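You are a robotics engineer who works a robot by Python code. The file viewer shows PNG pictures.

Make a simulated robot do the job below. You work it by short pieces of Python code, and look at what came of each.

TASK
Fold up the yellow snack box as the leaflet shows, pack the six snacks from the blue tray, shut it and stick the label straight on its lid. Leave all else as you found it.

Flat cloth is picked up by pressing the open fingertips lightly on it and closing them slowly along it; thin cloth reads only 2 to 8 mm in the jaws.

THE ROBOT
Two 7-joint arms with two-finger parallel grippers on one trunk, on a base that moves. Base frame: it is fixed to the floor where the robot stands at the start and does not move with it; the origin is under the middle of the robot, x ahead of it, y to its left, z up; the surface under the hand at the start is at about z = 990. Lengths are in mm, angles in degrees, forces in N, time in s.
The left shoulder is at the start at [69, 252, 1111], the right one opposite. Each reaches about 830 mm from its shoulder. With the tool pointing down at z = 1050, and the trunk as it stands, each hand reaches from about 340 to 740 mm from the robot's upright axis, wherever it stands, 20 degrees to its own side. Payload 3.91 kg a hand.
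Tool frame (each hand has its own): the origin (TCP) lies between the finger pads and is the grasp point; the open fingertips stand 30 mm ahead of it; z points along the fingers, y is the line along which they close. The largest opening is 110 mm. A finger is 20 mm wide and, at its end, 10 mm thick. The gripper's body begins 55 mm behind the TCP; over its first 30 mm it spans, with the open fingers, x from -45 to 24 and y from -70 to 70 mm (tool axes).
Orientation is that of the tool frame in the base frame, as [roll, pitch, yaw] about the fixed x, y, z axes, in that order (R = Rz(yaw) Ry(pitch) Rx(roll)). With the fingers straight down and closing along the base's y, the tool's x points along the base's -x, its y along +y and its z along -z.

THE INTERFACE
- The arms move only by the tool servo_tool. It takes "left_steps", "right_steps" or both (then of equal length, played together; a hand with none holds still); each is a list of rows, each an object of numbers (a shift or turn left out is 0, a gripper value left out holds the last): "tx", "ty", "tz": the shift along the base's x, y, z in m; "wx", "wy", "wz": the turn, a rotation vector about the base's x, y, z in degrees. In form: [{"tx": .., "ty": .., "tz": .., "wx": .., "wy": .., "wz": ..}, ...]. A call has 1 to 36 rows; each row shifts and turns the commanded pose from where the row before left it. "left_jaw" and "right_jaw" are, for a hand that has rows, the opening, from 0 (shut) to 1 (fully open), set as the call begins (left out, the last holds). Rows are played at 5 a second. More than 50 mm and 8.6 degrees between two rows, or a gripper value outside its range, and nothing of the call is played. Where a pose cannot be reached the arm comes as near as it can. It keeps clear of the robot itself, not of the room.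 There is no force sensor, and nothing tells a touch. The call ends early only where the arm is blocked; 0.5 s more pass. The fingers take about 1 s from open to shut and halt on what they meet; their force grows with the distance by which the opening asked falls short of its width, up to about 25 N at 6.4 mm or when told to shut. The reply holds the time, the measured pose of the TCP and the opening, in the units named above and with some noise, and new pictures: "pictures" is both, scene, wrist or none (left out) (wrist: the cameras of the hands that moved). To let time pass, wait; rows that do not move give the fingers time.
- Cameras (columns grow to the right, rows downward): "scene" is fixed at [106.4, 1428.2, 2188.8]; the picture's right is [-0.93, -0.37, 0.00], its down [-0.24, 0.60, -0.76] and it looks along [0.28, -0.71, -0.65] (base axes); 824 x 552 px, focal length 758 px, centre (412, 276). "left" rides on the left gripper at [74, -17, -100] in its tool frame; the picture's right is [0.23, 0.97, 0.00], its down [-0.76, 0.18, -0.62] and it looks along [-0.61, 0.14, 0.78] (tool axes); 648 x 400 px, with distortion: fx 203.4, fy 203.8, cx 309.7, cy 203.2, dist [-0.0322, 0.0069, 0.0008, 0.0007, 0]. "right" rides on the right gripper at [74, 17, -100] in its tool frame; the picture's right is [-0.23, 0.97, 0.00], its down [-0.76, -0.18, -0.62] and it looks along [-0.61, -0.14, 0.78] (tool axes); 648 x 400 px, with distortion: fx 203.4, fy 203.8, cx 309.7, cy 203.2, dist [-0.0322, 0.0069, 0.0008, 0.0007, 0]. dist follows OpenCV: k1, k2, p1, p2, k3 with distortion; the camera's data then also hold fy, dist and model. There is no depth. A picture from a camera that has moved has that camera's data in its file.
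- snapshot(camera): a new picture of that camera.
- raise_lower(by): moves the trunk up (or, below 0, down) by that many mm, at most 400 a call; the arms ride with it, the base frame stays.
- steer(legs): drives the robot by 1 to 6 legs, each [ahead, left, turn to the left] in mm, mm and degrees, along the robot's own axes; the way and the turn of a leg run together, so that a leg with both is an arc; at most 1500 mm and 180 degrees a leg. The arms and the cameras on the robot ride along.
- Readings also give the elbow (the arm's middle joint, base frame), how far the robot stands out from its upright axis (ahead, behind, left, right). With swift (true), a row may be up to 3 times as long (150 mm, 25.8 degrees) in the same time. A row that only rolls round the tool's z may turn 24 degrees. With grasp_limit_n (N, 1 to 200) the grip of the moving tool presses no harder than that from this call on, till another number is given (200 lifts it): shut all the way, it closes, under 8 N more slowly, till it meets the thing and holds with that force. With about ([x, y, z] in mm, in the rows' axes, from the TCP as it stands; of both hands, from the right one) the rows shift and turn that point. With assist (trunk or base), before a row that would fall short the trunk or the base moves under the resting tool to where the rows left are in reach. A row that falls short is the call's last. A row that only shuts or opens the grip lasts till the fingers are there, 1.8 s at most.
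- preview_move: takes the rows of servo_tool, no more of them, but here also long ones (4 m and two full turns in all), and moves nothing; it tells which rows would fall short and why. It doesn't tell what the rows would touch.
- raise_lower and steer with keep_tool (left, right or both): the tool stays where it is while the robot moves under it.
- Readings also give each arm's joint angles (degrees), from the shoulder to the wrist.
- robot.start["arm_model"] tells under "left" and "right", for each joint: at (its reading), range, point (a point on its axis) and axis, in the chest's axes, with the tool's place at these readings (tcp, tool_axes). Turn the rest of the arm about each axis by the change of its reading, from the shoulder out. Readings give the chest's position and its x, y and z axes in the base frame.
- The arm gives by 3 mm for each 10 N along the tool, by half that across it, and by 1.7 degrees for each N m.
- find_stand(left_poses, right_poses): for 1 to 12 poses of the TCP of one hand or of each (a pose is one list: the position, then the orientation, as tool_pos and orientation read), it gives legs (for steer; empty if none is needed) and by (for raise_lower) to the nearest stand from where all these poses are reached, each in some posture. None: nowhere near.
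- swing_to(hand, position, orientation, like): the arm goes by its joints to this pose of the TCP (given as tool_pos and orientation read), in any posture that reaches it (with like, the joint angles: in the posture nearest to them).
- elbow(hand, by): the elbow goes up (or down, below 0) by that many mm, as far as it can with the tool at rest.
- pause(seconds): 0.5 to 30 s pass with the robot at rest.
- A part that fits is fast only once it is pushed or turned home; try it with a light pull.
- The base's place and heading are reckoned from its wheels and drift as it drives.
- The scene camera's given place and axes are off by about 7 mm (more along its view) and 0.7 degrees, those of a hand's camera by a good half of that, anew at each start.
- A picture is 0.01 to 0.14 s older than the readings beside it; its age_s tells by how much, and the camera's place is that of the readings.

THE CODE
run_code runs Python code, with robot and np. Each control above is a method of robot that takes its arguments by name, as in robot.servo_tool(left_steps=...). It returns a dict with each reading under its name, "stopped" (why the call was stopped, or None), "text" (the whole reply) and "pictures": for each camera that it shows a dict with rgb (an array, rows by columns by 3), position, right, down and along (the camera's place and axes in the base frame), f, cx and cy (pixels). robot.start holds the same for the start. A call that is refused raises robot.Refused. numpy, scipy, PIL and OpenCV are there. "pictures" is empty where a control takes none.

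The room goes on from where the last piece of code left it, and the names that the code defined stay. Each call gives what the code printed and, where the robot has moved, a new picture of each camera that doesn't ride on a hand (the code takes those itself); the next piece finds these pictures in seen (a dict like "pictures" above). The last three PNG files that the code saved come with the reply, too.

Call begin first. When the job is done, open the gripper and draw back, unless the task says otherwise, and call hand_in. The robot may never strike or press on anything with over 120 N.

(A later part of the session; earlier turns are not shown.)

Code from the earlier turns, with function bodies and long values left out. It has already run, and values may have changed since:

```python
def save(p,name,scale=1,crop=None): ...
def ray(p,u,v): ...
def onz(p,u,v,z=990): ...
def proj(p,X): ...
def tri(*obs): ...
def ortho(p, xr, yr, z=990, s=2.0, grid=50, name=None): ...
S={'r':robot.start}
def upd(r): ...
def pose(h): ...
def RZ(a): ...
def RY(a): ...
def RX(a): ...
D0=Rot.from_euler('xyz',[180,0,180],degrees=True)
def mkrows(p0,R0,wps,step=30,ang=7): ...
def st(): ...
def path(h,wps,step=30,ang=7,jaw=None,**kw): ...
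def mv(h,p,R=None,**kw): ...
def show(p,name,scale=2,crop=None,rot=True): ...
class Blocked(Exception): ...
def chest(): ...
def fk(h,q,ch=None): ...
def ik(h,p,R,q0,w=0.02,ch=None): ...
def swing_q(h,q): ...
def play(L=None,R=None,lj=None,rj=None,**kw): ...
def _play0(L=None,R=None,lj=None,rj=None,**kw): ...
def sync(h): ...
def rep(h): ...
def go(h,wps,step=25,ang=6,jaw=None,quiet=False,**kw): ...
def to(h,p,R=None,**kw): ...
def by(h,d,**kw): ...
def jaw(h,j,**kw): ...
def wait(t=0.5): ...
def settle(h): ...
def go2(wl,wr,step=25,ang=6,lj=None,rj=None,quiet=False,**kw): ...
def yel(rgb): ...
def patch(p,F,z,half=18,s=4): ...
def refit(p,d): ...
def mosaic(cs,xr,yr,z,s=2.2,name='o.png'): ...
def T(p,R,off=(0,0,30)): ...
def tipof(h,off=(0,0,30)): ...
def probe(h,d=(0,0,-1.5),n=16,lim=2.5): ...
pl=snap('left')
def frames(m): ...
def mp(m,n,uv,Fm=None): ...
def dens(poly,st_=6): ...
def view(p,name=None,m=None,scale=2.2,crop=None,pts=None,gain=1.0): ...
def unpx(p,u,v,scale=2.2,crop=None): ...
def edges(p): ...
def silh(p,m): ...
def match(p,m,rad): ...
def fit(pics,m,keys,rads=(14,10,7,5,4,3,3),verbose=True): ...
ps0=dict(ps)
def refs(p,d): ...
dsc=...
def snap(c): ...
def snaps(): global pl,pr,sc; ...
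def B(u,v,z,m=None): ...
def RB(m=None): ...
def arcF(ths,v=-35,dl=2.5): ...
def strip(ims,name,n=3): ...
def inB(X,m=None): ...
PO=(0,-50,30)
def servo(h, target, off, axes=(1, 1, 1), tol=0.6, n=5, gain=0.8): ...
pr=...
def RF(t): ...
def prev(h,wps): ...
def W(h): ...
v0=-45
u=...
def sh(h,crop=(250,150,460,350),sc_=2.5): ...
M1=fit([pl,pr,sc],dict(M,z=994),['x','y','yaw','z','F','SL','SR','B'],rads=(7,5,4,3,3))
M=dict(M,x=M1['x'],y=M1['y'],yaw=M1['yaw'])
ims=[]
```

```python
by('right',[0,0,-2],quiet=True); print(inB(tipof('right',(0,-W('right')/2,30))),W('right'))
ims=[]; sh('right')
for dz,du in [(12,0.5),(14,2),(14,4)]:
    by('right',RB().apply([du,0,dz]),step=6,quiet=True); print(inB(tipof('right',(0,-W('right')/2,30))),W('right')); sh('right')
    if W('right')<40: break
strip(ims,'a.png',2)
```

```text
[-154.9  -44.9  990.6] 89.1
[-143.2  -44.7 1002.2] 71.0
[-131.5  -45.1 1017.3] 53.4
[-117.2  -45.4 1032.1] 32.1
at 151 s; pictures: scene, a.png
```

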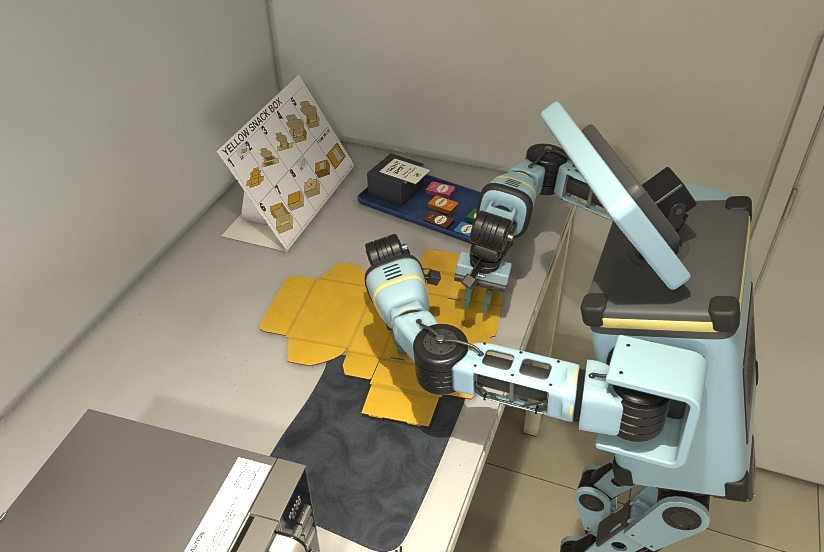

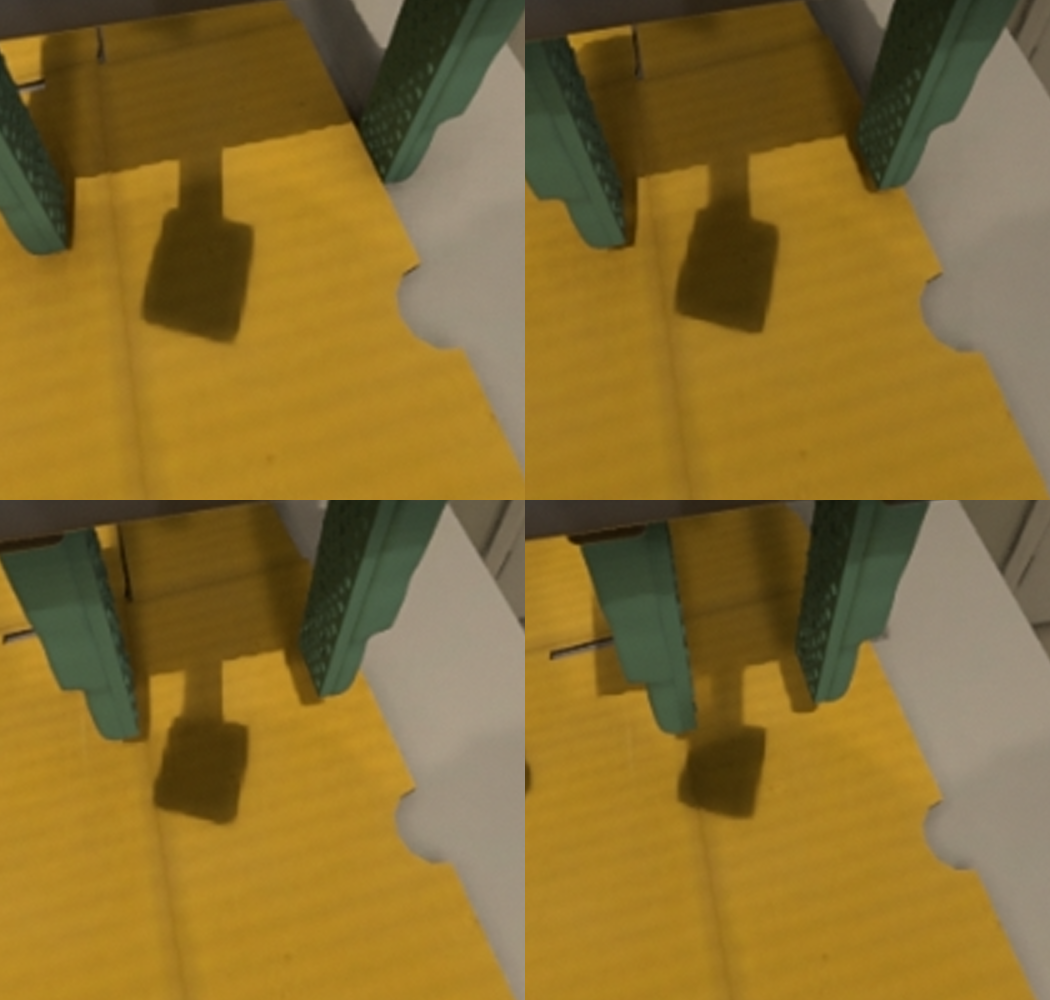

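```python
by('right',[0,-60,70],jaw=1,grasp_limit_n=200)
by('left',[0,0,60])
r=upd(robot.steer(legs=[[-120,-12,0]])); print(r['stopped']); wait(1); sync('left');sync('right'); st()
to('right',[400,60,1130],RF(6))
RL=RB()*D0
to('left',*T(B(-20,-15,1060),RL))
snaps(); M1=fit([pl,pr,sc],dict(M,z=994),['x','y','yaw','z'],rads=(10,7,5,4,3,3)); M=dict(M,x=M1['x'],y=M1['y'],yaw=M1['yaw'])
view(pl,'a.png',M1)
```

```text
right at [ 450.1  174.7 1133.1] err [ 0.2 -1.5 -1.7] rot [ 0.1  0.1 -0.1] w 110.2 J [113  34 -78 117 -84 100 -15]
left at [ 573.1  325.4 1078.2] err [0.8 0.6 1.2] rot [-0.   0.2 -0.1] w 109.6 J [ 108    7  -84   61  -78  104 -120]
None
left [454.0, 314.1, 1077.1] [-180.0, -15.2, -176.4] w 109.6 J [108.3, 7.4, -84.5, 60.7, -78.2, 103.7, -120.5] E [297.1, 546.9, 1233.7]
right [329.6, 164.8, 1133.5] [174.2, 0.0, 97.4] w 110.2 J [112.8, 34.2, -78.1, 116.7, -84.1, 99.9, -14.7] E [250.7, -132.6, 1257.0]
chest [-56.5, 283.1, 1223.5] base [-72.2, 283.2, -0.3] t 158.5
right at [ 400.1   60.8 1131.1] err [0.1 0.8 1.1] rot [ 0.1  0.2 -0.1] w 110.2 J [110  46 -77 106 -88 101 -37]
left at [ 529.2  278.8 1089.8] err [ 0.1  1.8 -0.2] rot [ 0.2  0.1 -0.1] w 109.6 J [ 112   -5  -88   39  -88   96 -128]
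{'x': 546.0, 'y': 295.4, 'yaw': 7.4, 'z': 994.4} res 0.52 {'FL': 79, 'SL': 9, 'PL': 7, 'IL': 188, 'FR': 53, 'BR': 66, 'SR': 31, 'PR': 8, 'IR': 144, 'F': 47, 'lid': 6, 'tuck': 107, 'BL': 40, 'WL': 66, 'WR': 63}
at 162 s; pictures: scene, a.png
```

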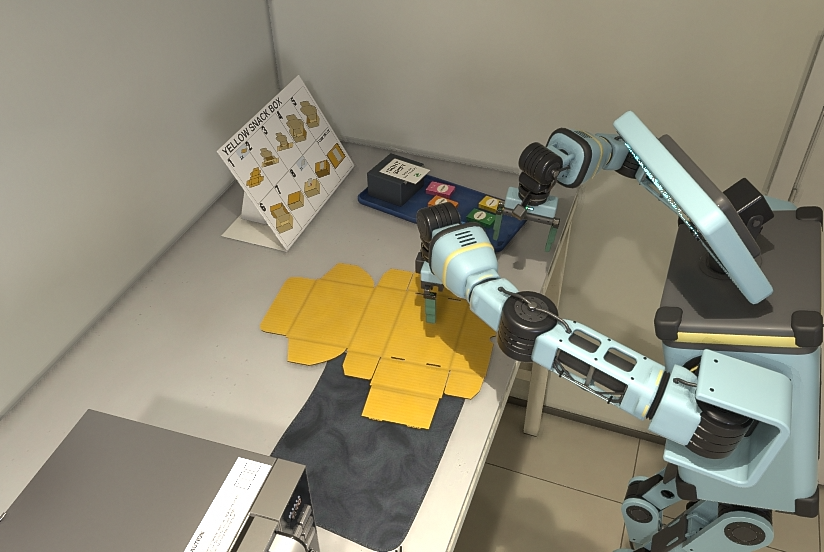

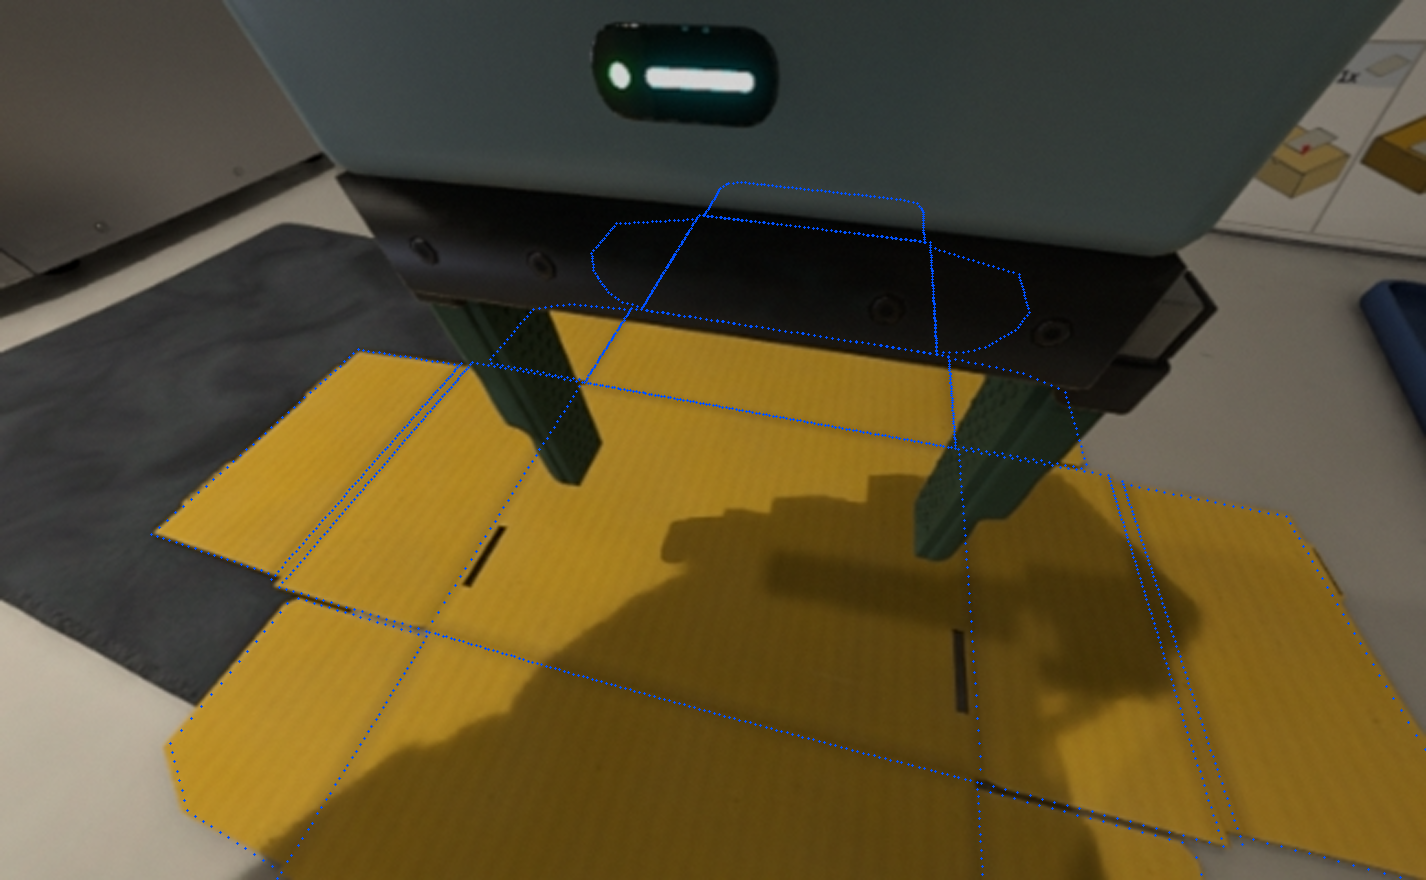

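```python
to('left',*T(B(10,-15,1003),RL)); servo('left',B(10,-15,1003),(0,0,30),tol=1)
to('left',*T(B(10,-15,990.5),RL),step=5)
M2=dict(M,x=460,y=283,yaw=1.0)
to('left',*T(B(10,-15,990.5,M2),RB(M2)*D0),step=8,ang=1)
snaps(); M1=fit([pl,pr,sc],dict(M2,z=994),['x','y','yaw','z']); view(pl,'a.png',M1); view(sc,'b.png',M1,3,(200,200,600,552))
```

```text
STOPPED None
['left hand out of reach, approached as far as the arm can: row 3 (row 3: the arm is stretched; short by 5.0 mm and 0.0 degrees)']
left [555.4, 282.6, 1038.6] [179.9, -0.1, -172.5] w 109.6 J [108.9, -16.2, -96.4, 14.1, -82.8, 90.3, -142.0] E [275.7, 414.1, 1224.3]
right [399.7, 59.8, 1130.9] [174.2, 0.0, 97.4] w 110.2 J [111.7, 45.9, -78.2, 106.3, -87.1, 100.1, -37.1] E [212.4, -190.7, 1242.6]
chest [-56.1, 283.5, 1222.3] base [-72.2, 283.2, -0.3] t 163.6
Traceback (most recent call last):
  File "code40", line 2, in <module>
    to('left',*T(B(10,-15,1003),RL)); servo('left',B(10,-15,1003),(0,0,30),tol=1)
    ~~^^^^^^^^^^^^^^^^^^^^^^^^^^^^^^
  File "code17", line 36, in to
    def to(h,p,R=None,**kw): go(h,[(p,R if R is not None else C[h][1])],**kw)
                             ~~^^^^^^^^^^^^^^^^^^^^^^^^^^^^^^^^^^^^^^^^^^^^^^
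  File "code17", line 34, in go
    play(L=rows,lj=jaw,**kw) if h=='left' else play(R=rows,rj=jaw,**kw)
    ~~~~^^^^^^^^^^^^^^^^^^^^
  File "code17", line 8, in play
    raise Blocked()
Blocked
at 164 s; pictures: scene
```

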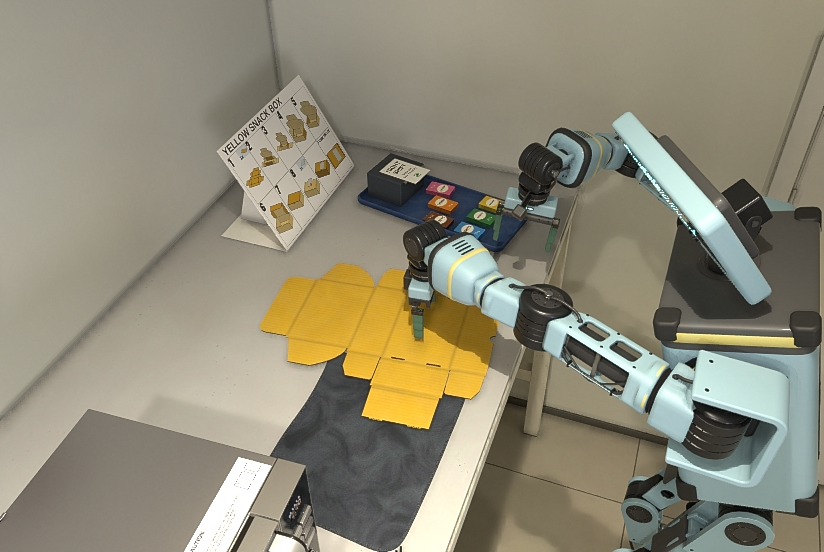

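```python
to('left',*T(B(-35,-10,1012),RL)); servo('left',B(-35,-10,1012),(0,0,30),tol=1,n=7)
to('left',*T(B(-35,-10,990.5),RL),step=5)
M2=dict(M,x=460,y=283,yaw=1.0)
to('left',*T(B(-35,-10,990.5,M2),RB(M2)*D0),step=8,ang=1)
snaps(); M1=fit([pl,pr,sc],dict(M2,z=994),['x','y','yaw','z']); view(pl,'a.png',M1); view(sc,'b.png',M1,3,(200,200,600,552))
```

```text
left at [ 511.2  281.1 1043.9] err [-1.4  0.1  1.9] rot [-0.1 -0.1  0. ] w 109.6 J [ 112    0  -96   52  -83   88 -121]
servo left [-0.8 -0.5  0.9]
left at [ 512.4  280.5 1023.7] err [-0.2 -0.5  3.2] rot [ 0.  -0.2  0. ] w 109.5 J [ 110   -1  -97   50  -84   86 -121]
left at [ 426.9  272.  1023.8] err [ 1.7 -0.4  3.3] rot [ 0.  -0.4  0.2] w 109.6 J [ 111    8  -97   79  -85   85 -108]
{'x': 471.7, 'y': 288.0, 'yaw': 8.3, 'z': 993.3} res 0.54 {'base': 1, 'FL': 41, 'SL': 10, 'PL': 6, 'IL': 123, 'FR': 75, 'SR': 28, 'PR': 8, 'IR': 126, 'F': 27, 'BR': 65, 'lid': 7, 'tuck': 108, 'BL': 39, 'WL': 66, 'WR': 66}
at 170 s; pictures: scene, a.png, b.png
```

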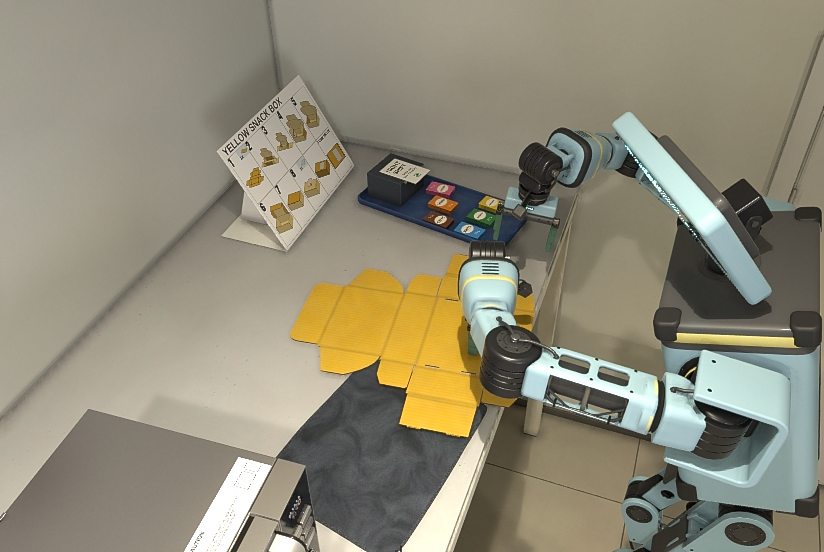

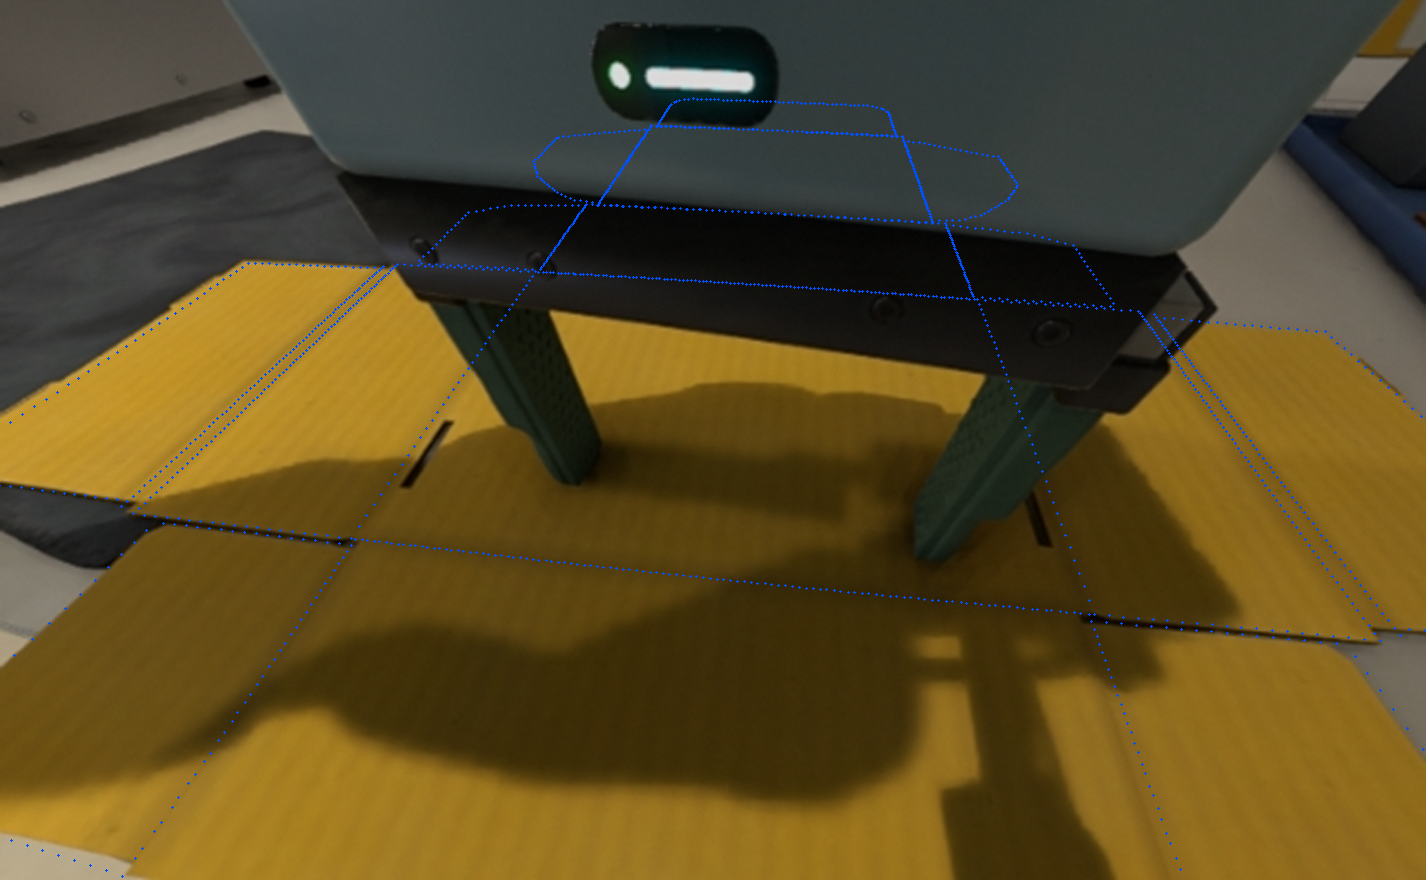

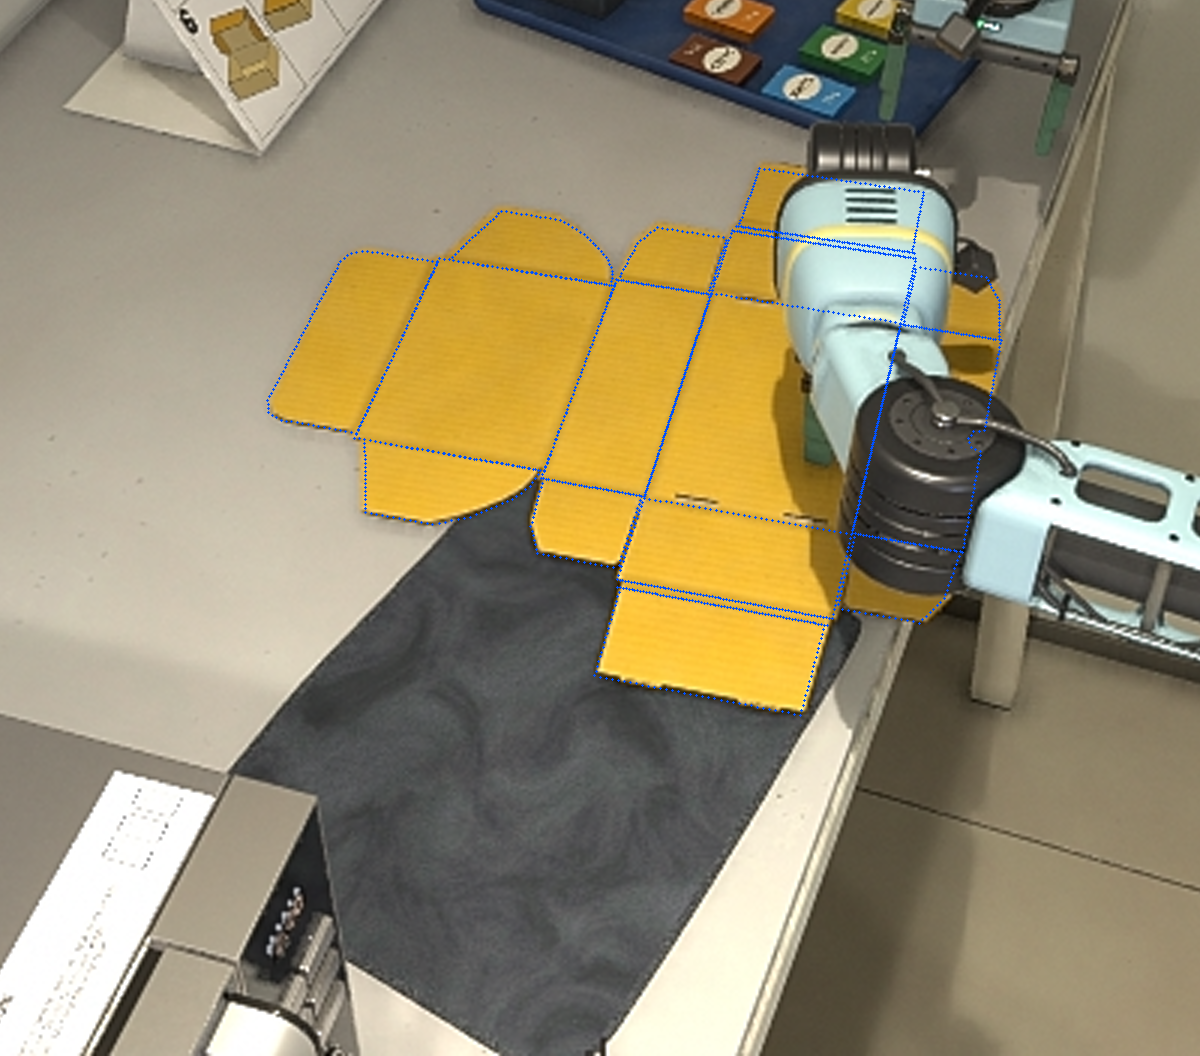

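```python
M=dict(M,x=M1['x'],y=M1['y'],yaw=M1['yaw'])
ps0c=refs(ps0,dsc)
by('left',[0,0,40]); 
go2([T(B(-20,70,1030),D0)],[T(B(-20,-165,1060),D0)],lj=0,rj=0)
go2([T(B(-20,70,1003),D0)],[T(B(-20,-165,1003),D0)])
servo('left',B(-20,70,1003),(0,0,30),tol=1); servo('right',B(-20,-165,1003),(0,0,30),tol=1)
go2([T(B(-20,70,991.5),D0)],[T(B(-20,-165,990.5),D0)],step=5)
pv=B(-20,70,991.5); q=B(-20,-165,990.5)
go2([T(pv,D0)],[T(pv+RZ(-8.5).apply(q-pv),D0)],step=5)
snaps(); M1=fit([pl,pr,sc],dict(M,x=462,y=285,yaw=1,z=994),['x','y','yaw','z']); view(sc,'b.png',M1,3,(200,200,600,552))
```

```text
left at [ 425.5  271.8 1059.9] err [ 0.3 -0.6 -0.6] rot [-0.1 -0.   0.2] w 109.6 J [ 114    8  -94   79  -82   88 -108]
left at [ 442.6  354.5 1060.2] err [0.8 0.2 0.2] rot [-0.2 -0.2  0.1] w 0.2 J [ 115   20  -96   86  -82   88 -115]
right at [ 474.5  121.  1088.8] err [-1.2 -0.8 -1.2] rot [-0.1  0.1  0. ] w 0.0 J [ 108   28  -80   81  -91  100 -127]
left at [ 443.4  355.3 1033.5] err [1.6 1.  0.5] rot [-0.2 -0.3  0.1] w 0.2 J [ 112   20  -97   86  -85   85 -115]
right at [ 475.6  122.  1033.3] err [-0.1  0.2  0.3] rot [-0.2  0.  -0.1] w 0.0 J [ 104   29  -83   82  -94   94 -127]
servo left [ 0.5 -0.1  0.3]
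servo left [ 0.2  0.  -0. ]
left at [ 440.9  352.9 1024.1] err [-0.9 -1.4  2.6] rot [-0.4 -0.4  0.1] w 0.2 J [ 112   20  -97   86  -86   84 -114]
right at [ 475.5  120.9 1023.3] err [-0.2 -0.9  2.8] rot [-0.1 -0.2 -0.1] w 0.0 J [ 102   29  -84   82  -94   93 -127]
left at [ 439.9  353.9 1022.6] err [-1.9 -0.4  1.1] rot [-0.4 -0.1  0.1] w 0.2 J [ 112   20  -97   86  -85   84 -114]
right at [ 442.5  120.1 1022.5] err [1.6 0.8 2. ] rot [ 0.3 -0.5  0. ] w 0.0 J [ 102   33  -84   92  -94   93 -122]
{'x': 462.2, 'y': 289.1, 'yaw': 2.4, 'z': 999.7} res 0.50 {'base': 1, 'FL': 20, 'SL': 31, 'IL': 143, 'FR': 75, 'SR': 29, 'IR': 104, 'F': 46, 'lid': 7, 'tuck': 105, 'BL': 38, 'PL': 4, 'WL': 65, 'BR': 35, 'PR': 1, 'WR': 66}
at 178 s; pictures: scene, b.png
```

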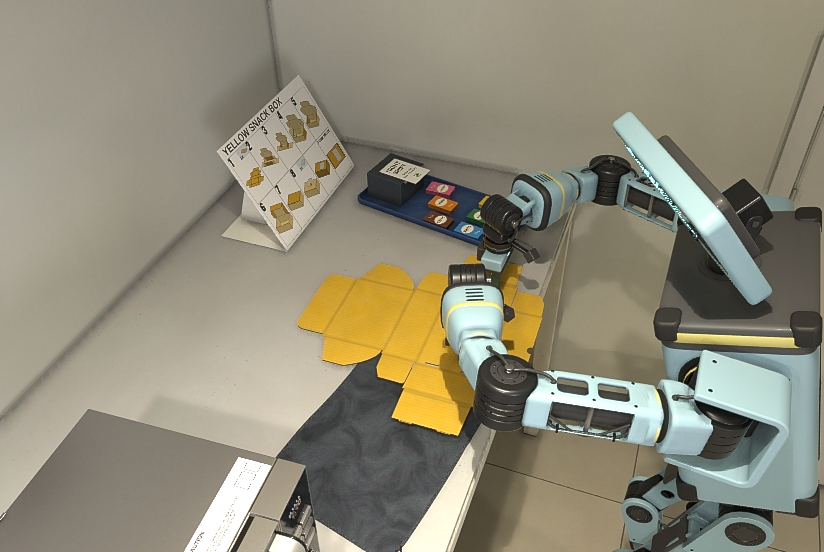

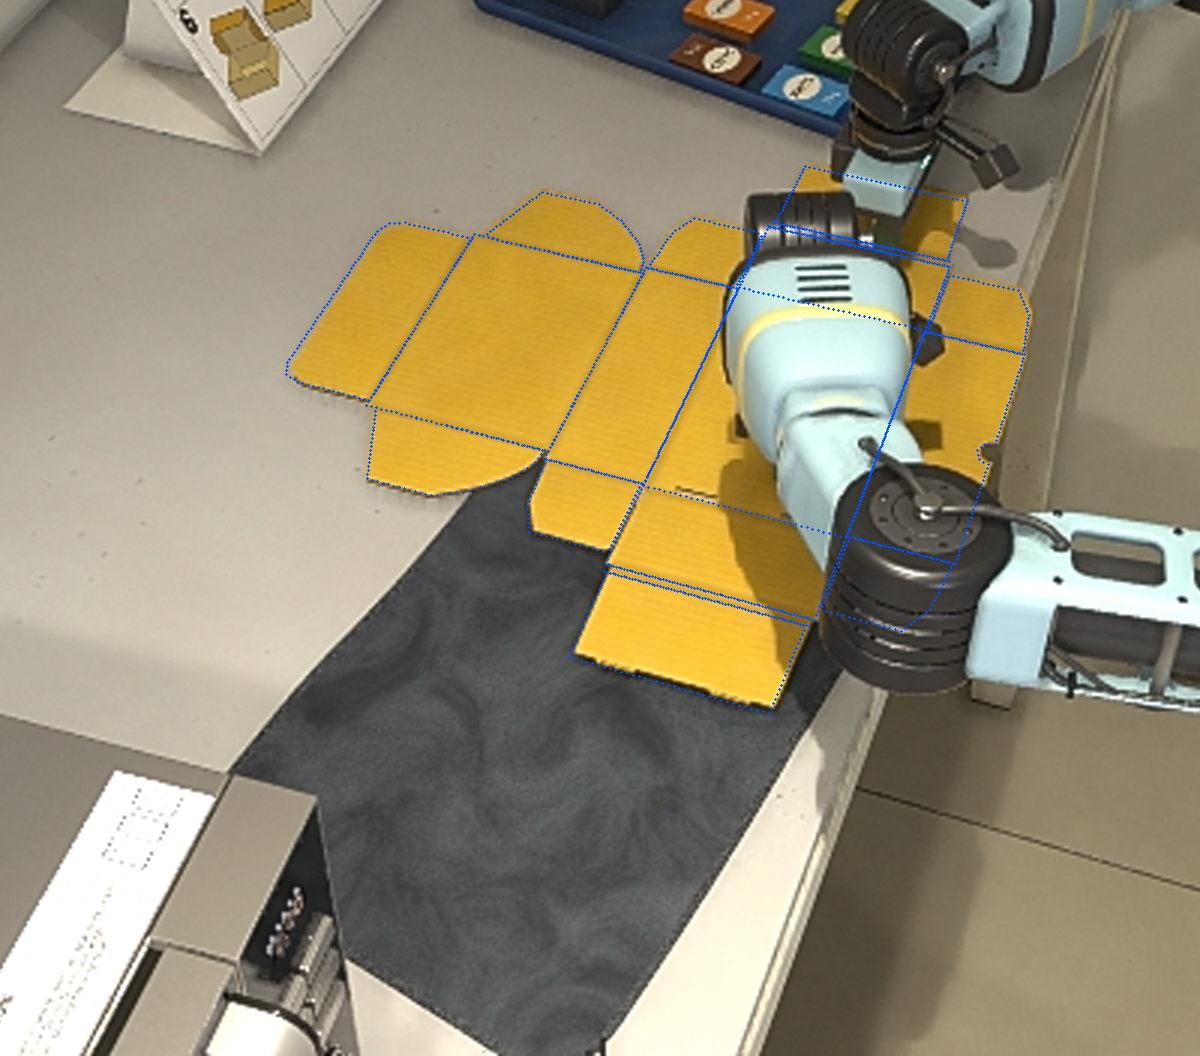

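```python
M=dict(M,x=M1['x'],y=M1['y'],yaw=M1['yaw'])
go2([T(B(-20,70,1030),D0)],[T(B(-20,-165,1080),D0)])
RL=RB()*RY(10)*D0
to('left',*T(B(20,25,1025),RL),jaw=1); to('left',*T(B(20,25,1005),RL)); servo('left',B(20,25,1005),(0,0,30),tol=1); to('left',*T(B(20,25,990),RL),step=5)
PO=(0,-22,30); v0=-50
go('right',[T(B(-150,-130,1080),RF(20),PO),T(B(-175,v0,1040),RF(45),PO)],jaw=44/110)
servo('right',B(-175,v0,1040),PO,tol=1.2)
to('right',*T(B(-175,v0,974),RF(45),PO),step=15)
snaps(); M1=fit([pl,pr,sc],dict(M,z=994),['x','y','yaw','z','SL','SR','F']); view(pr,'a.png',M1)
```

```text
left at [ 438.4  358.4 1059.8] err [-0.9  0.2 -0.2] rot [-0.2 -0.3  0.1] w 0.2 J [ 114   21  -95   87  -83   88 -114]
right at [ 448.9  123.7 1109.9] err [-0.2  0.2 -0.1] rot [0. 0. 0.] w 0.0 J [ 109   30  -79   88  -88  102 -122]
left at [ 485.5  312.2 1053.7] err [-0.9 -3.  -0.8] rot [ 0.1  0.4 -0. ] w 109.4 J [ 111    5  -94   54  -76   96 -127]
left at [ 485.5  313.5 1033.5] err [-0.9 -1.7 -1. ] rot [0.1 0.2 0.2] w 109.4 J [ 110    5  -95   55  -77   94 -127]
servo left [ 0.  -0.7  0.3]
left at [ 486.7  315.7 1024.1] err [0.3 0.5 4.6] rot [ 0.  -0.2  0.2] w 109.4 J [ 109    5  -95   54  -78   93 -128]
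right at [ 283.1  231.5 1076.5] err [-0.7 -0.2 -0.3] rot [ 0.  -0.2 -0.2] w 44.4 J [ 116   18  -99  141 -128  102   29]
servo left [0.6 0.2 0.2]
right at [ 282.9  230.5 1010.5] err [-0.9 -1.2 -0.3] rot [-0.1 -0.2 -0.1] w 44.4 J [ 112   15 -111  139 -139   99   35]
{'x': 462.6, 'y': 285.1, 'yaw': 2.3, 'z': 993.1, 'SL': 2.7, 'SR': 0.6, 'F': -0.4} res 0.66 {'base': 1, 'FL': 44, 'SL': 15, 'PL': 4, 'IL': 140, 'SR': 12, 'F': 51, 'tuck': 140, 'BR': 42, 'PR': 5, 'IR': 97, 'WR': 124, 'lid': 7, 'BL': 39, 'WL': 66, 'FR': 40}
at 190 s; pictures: scene, a.png
```

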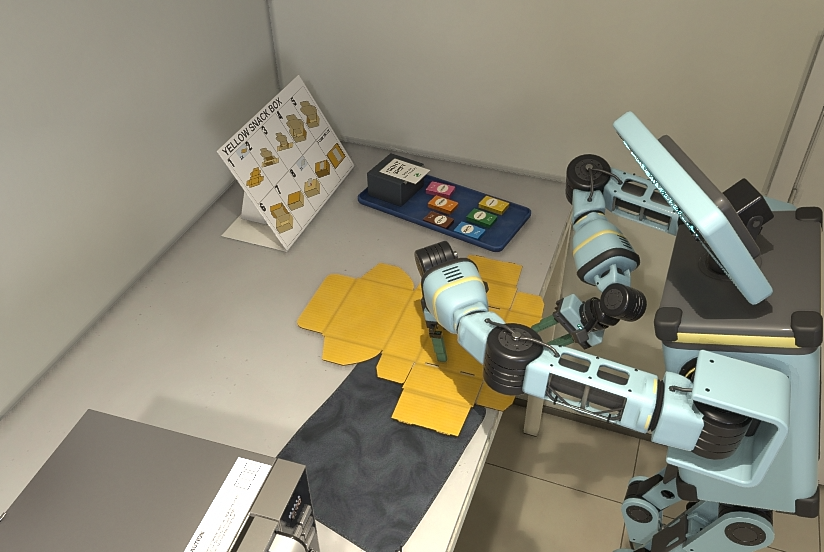

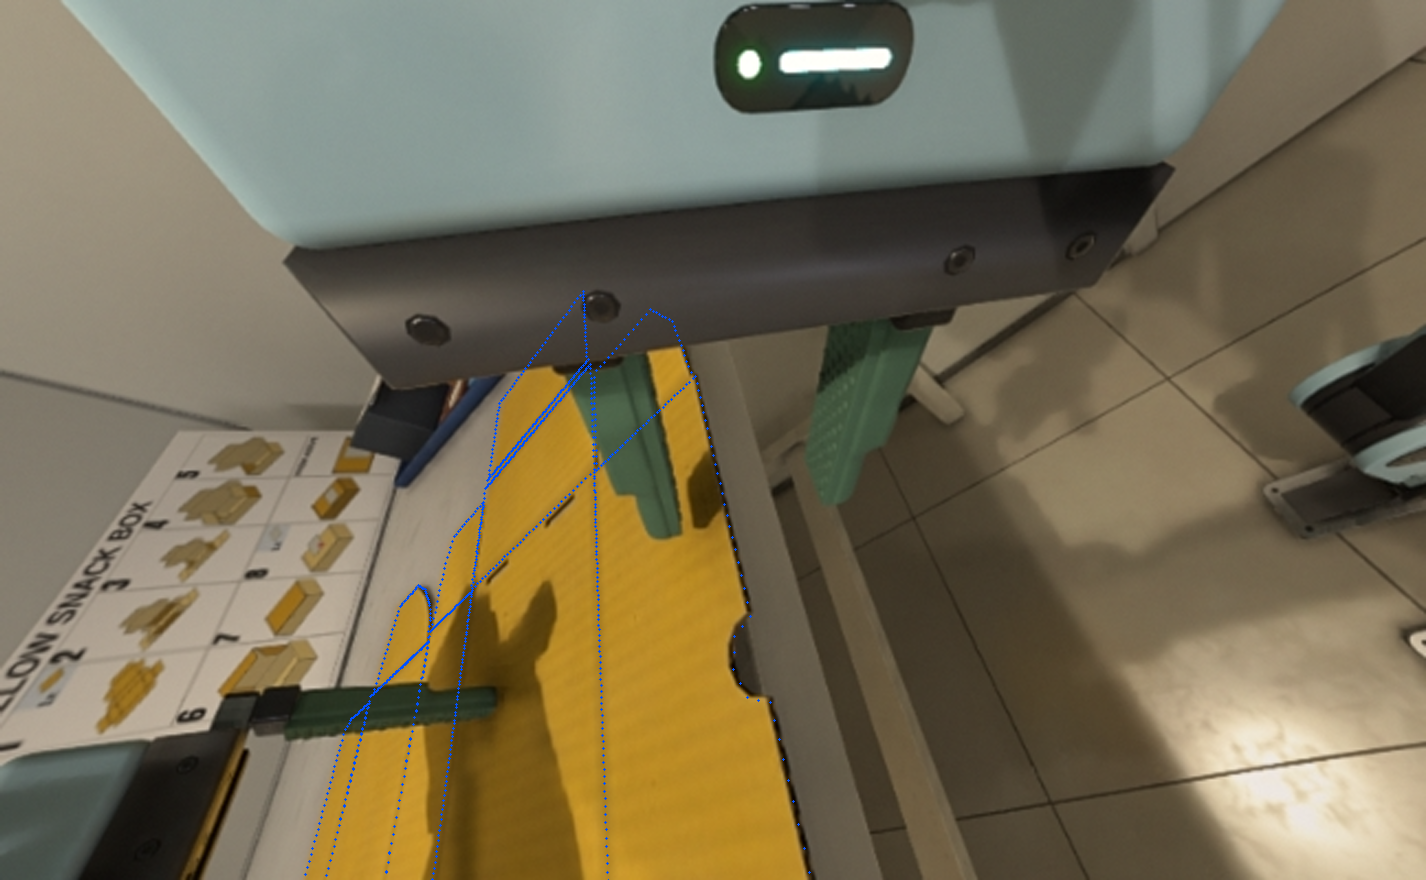

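```python
M=dict(M,x=M1['x'],y=M1['y'],yaw=M1['yaw'])
def arcp(t,r=60): return B(-75-r*np.cos(np.radians(t))-1.5*np.sin(np.radians(t)),v0,993+r*np.sin(np.radians(t))-1.5*np.cos(np.radians(t)))
go('right',[T(B(-137,v0,974),RF(45),PO),T(B(-136,v0,995),RF(45),PO),T(arcp(20),RF(45),PO),T(arcp(35),RF(45),PO)],step=8)
ims=[]; sh('right',(150,120,500,400))
go('right',[T(arcp(t),RF(45),PO) for t in (45,55,65,75,82,90)],step=8)
snaps(); M1=fit([pl,pr,sc],dict(M,z=994,F=90),['x','y','yaw','z','pitch','SL','SR','F','FL','FR']); view(pr,'a.png',M1); view(sc,'b.png',M1,3,(200,200,600,552)); strip(ims,'c.png',1)
```

```text
right at [ 330.7  227.4 1061.7] err [-3.4 -2.4 -1.3] rot [-0.3  0.1  0.1] w 45.3 J [ 120   21 -106  134 -130   91   24]
right at [ 378.9  230.7 1090. ] err [-3.7 -1.1  0.2] rot [-0.   0.2  0.1] w 44.8 J [ 122   23 -103  126 -127   86   15]
{'x': 463.4, 'y': 285.7, 'yaw': 2.8, 'z': 991.8, 'F': 88.5, 'pitch': -0.5, 'SL': 1.1, 'SR': 3.1, 'FL': -0.0, 'FR': 0.0} res 0.54 {'FL': 32, 'PL': 4, 'IL': 138, 'SR': 28, 'base': 62, 'F': 64, 'tuck': 115, 'BR': 36, 'WR': 128, 'lid': 6, 'BL': 37, 'SL': 29, 'WL': 65, 'PR': 3, 'IR': 49}
at 195 s; pictures: scene, a.png, b.png, c.png
```

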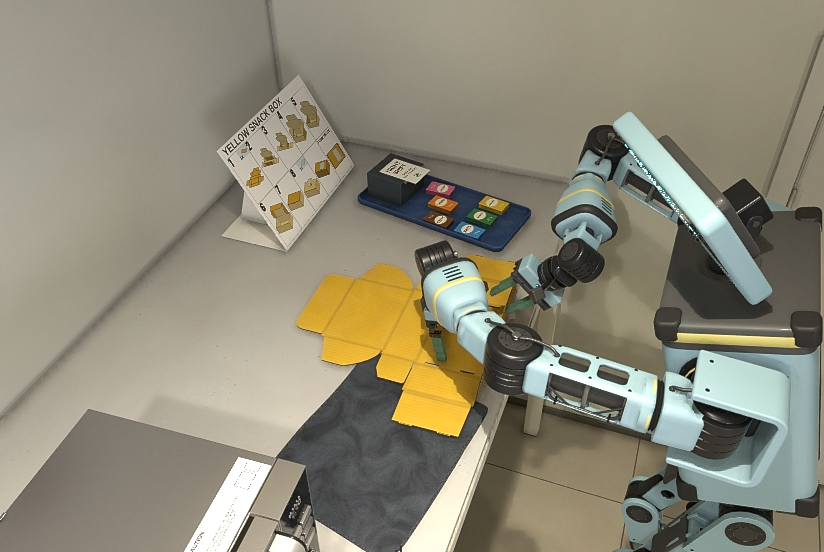

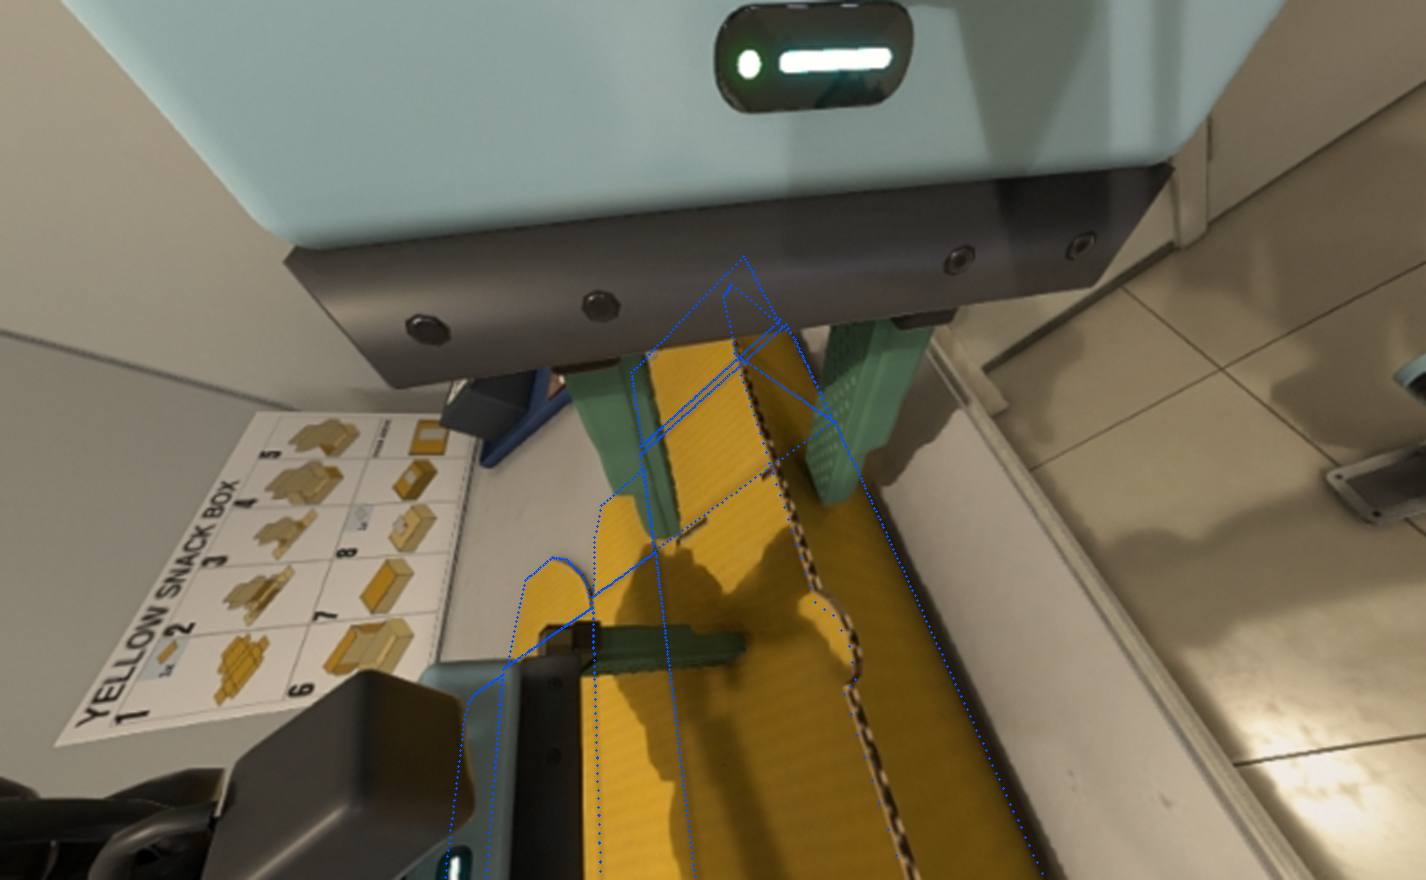

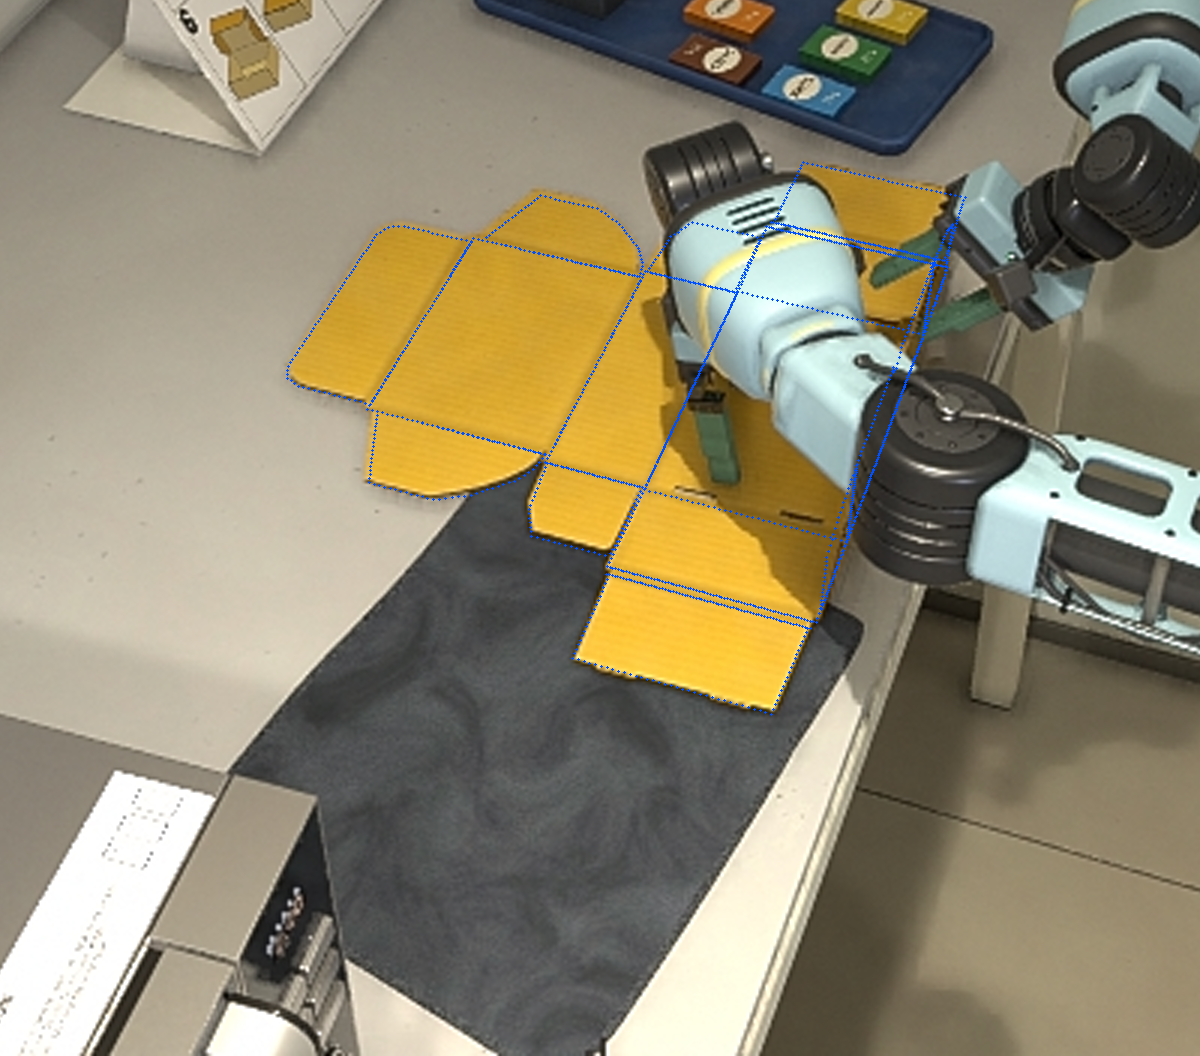

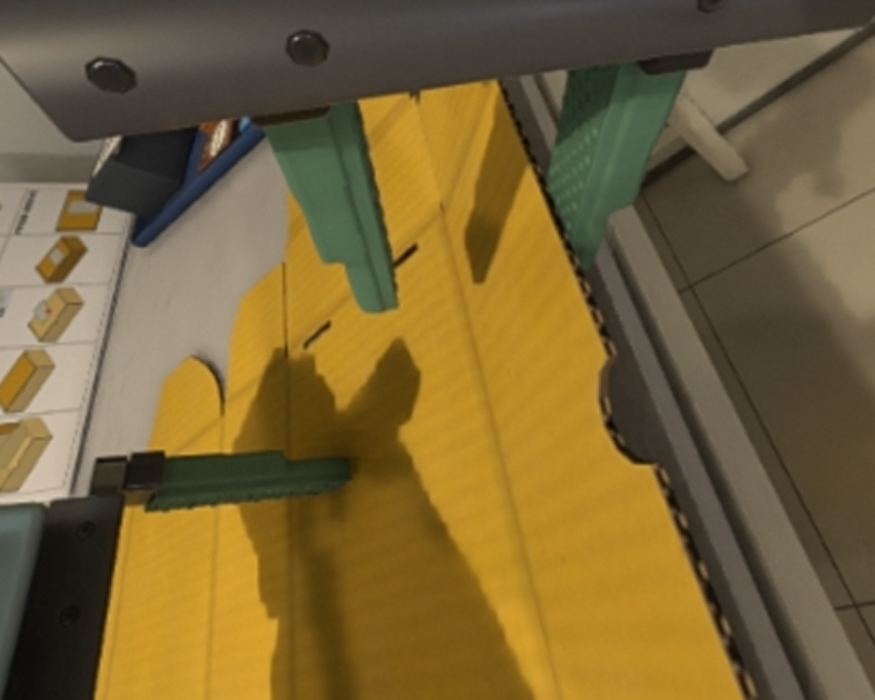

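```python
M=dict(M,x=M1['x'],y=M1['y'],yaw=M1['yaw'])
ims=[]
for t in (75,60,45):
    to('right',*T(arcp(t),RF(45),PO),step=8); sh('right',(200,120,480,400),2)
wait(2)
snaps(); strip(ims,'c.png',3); view(pr,'a.png',dict(M,F=55,z=993))
```

```text
right at [ 366.3  228.7 1085.7] err [-2.  -2.3 -1.6] rot [ 0.1 -0.2  0.1] w 44.5 J [ 122   23 -103  129 -128   87   17]
right at [ 352.3  228.8 1080.7] err [-1.7 -1.5 -0.3] rot [ 0.2 -0.4  0. ] w 44.2 J [ 123   23 -104  131 -128   88   20]
right at [ 340.5  227.  1069.6] err [-1.4 -2.7 -1.5] rot [ 0.1 -0.4  0. ] w 44.1 J [ 121   22 -105  133 -130   90   22]
at 200 s; pictures: scene, c.png, a.png
```

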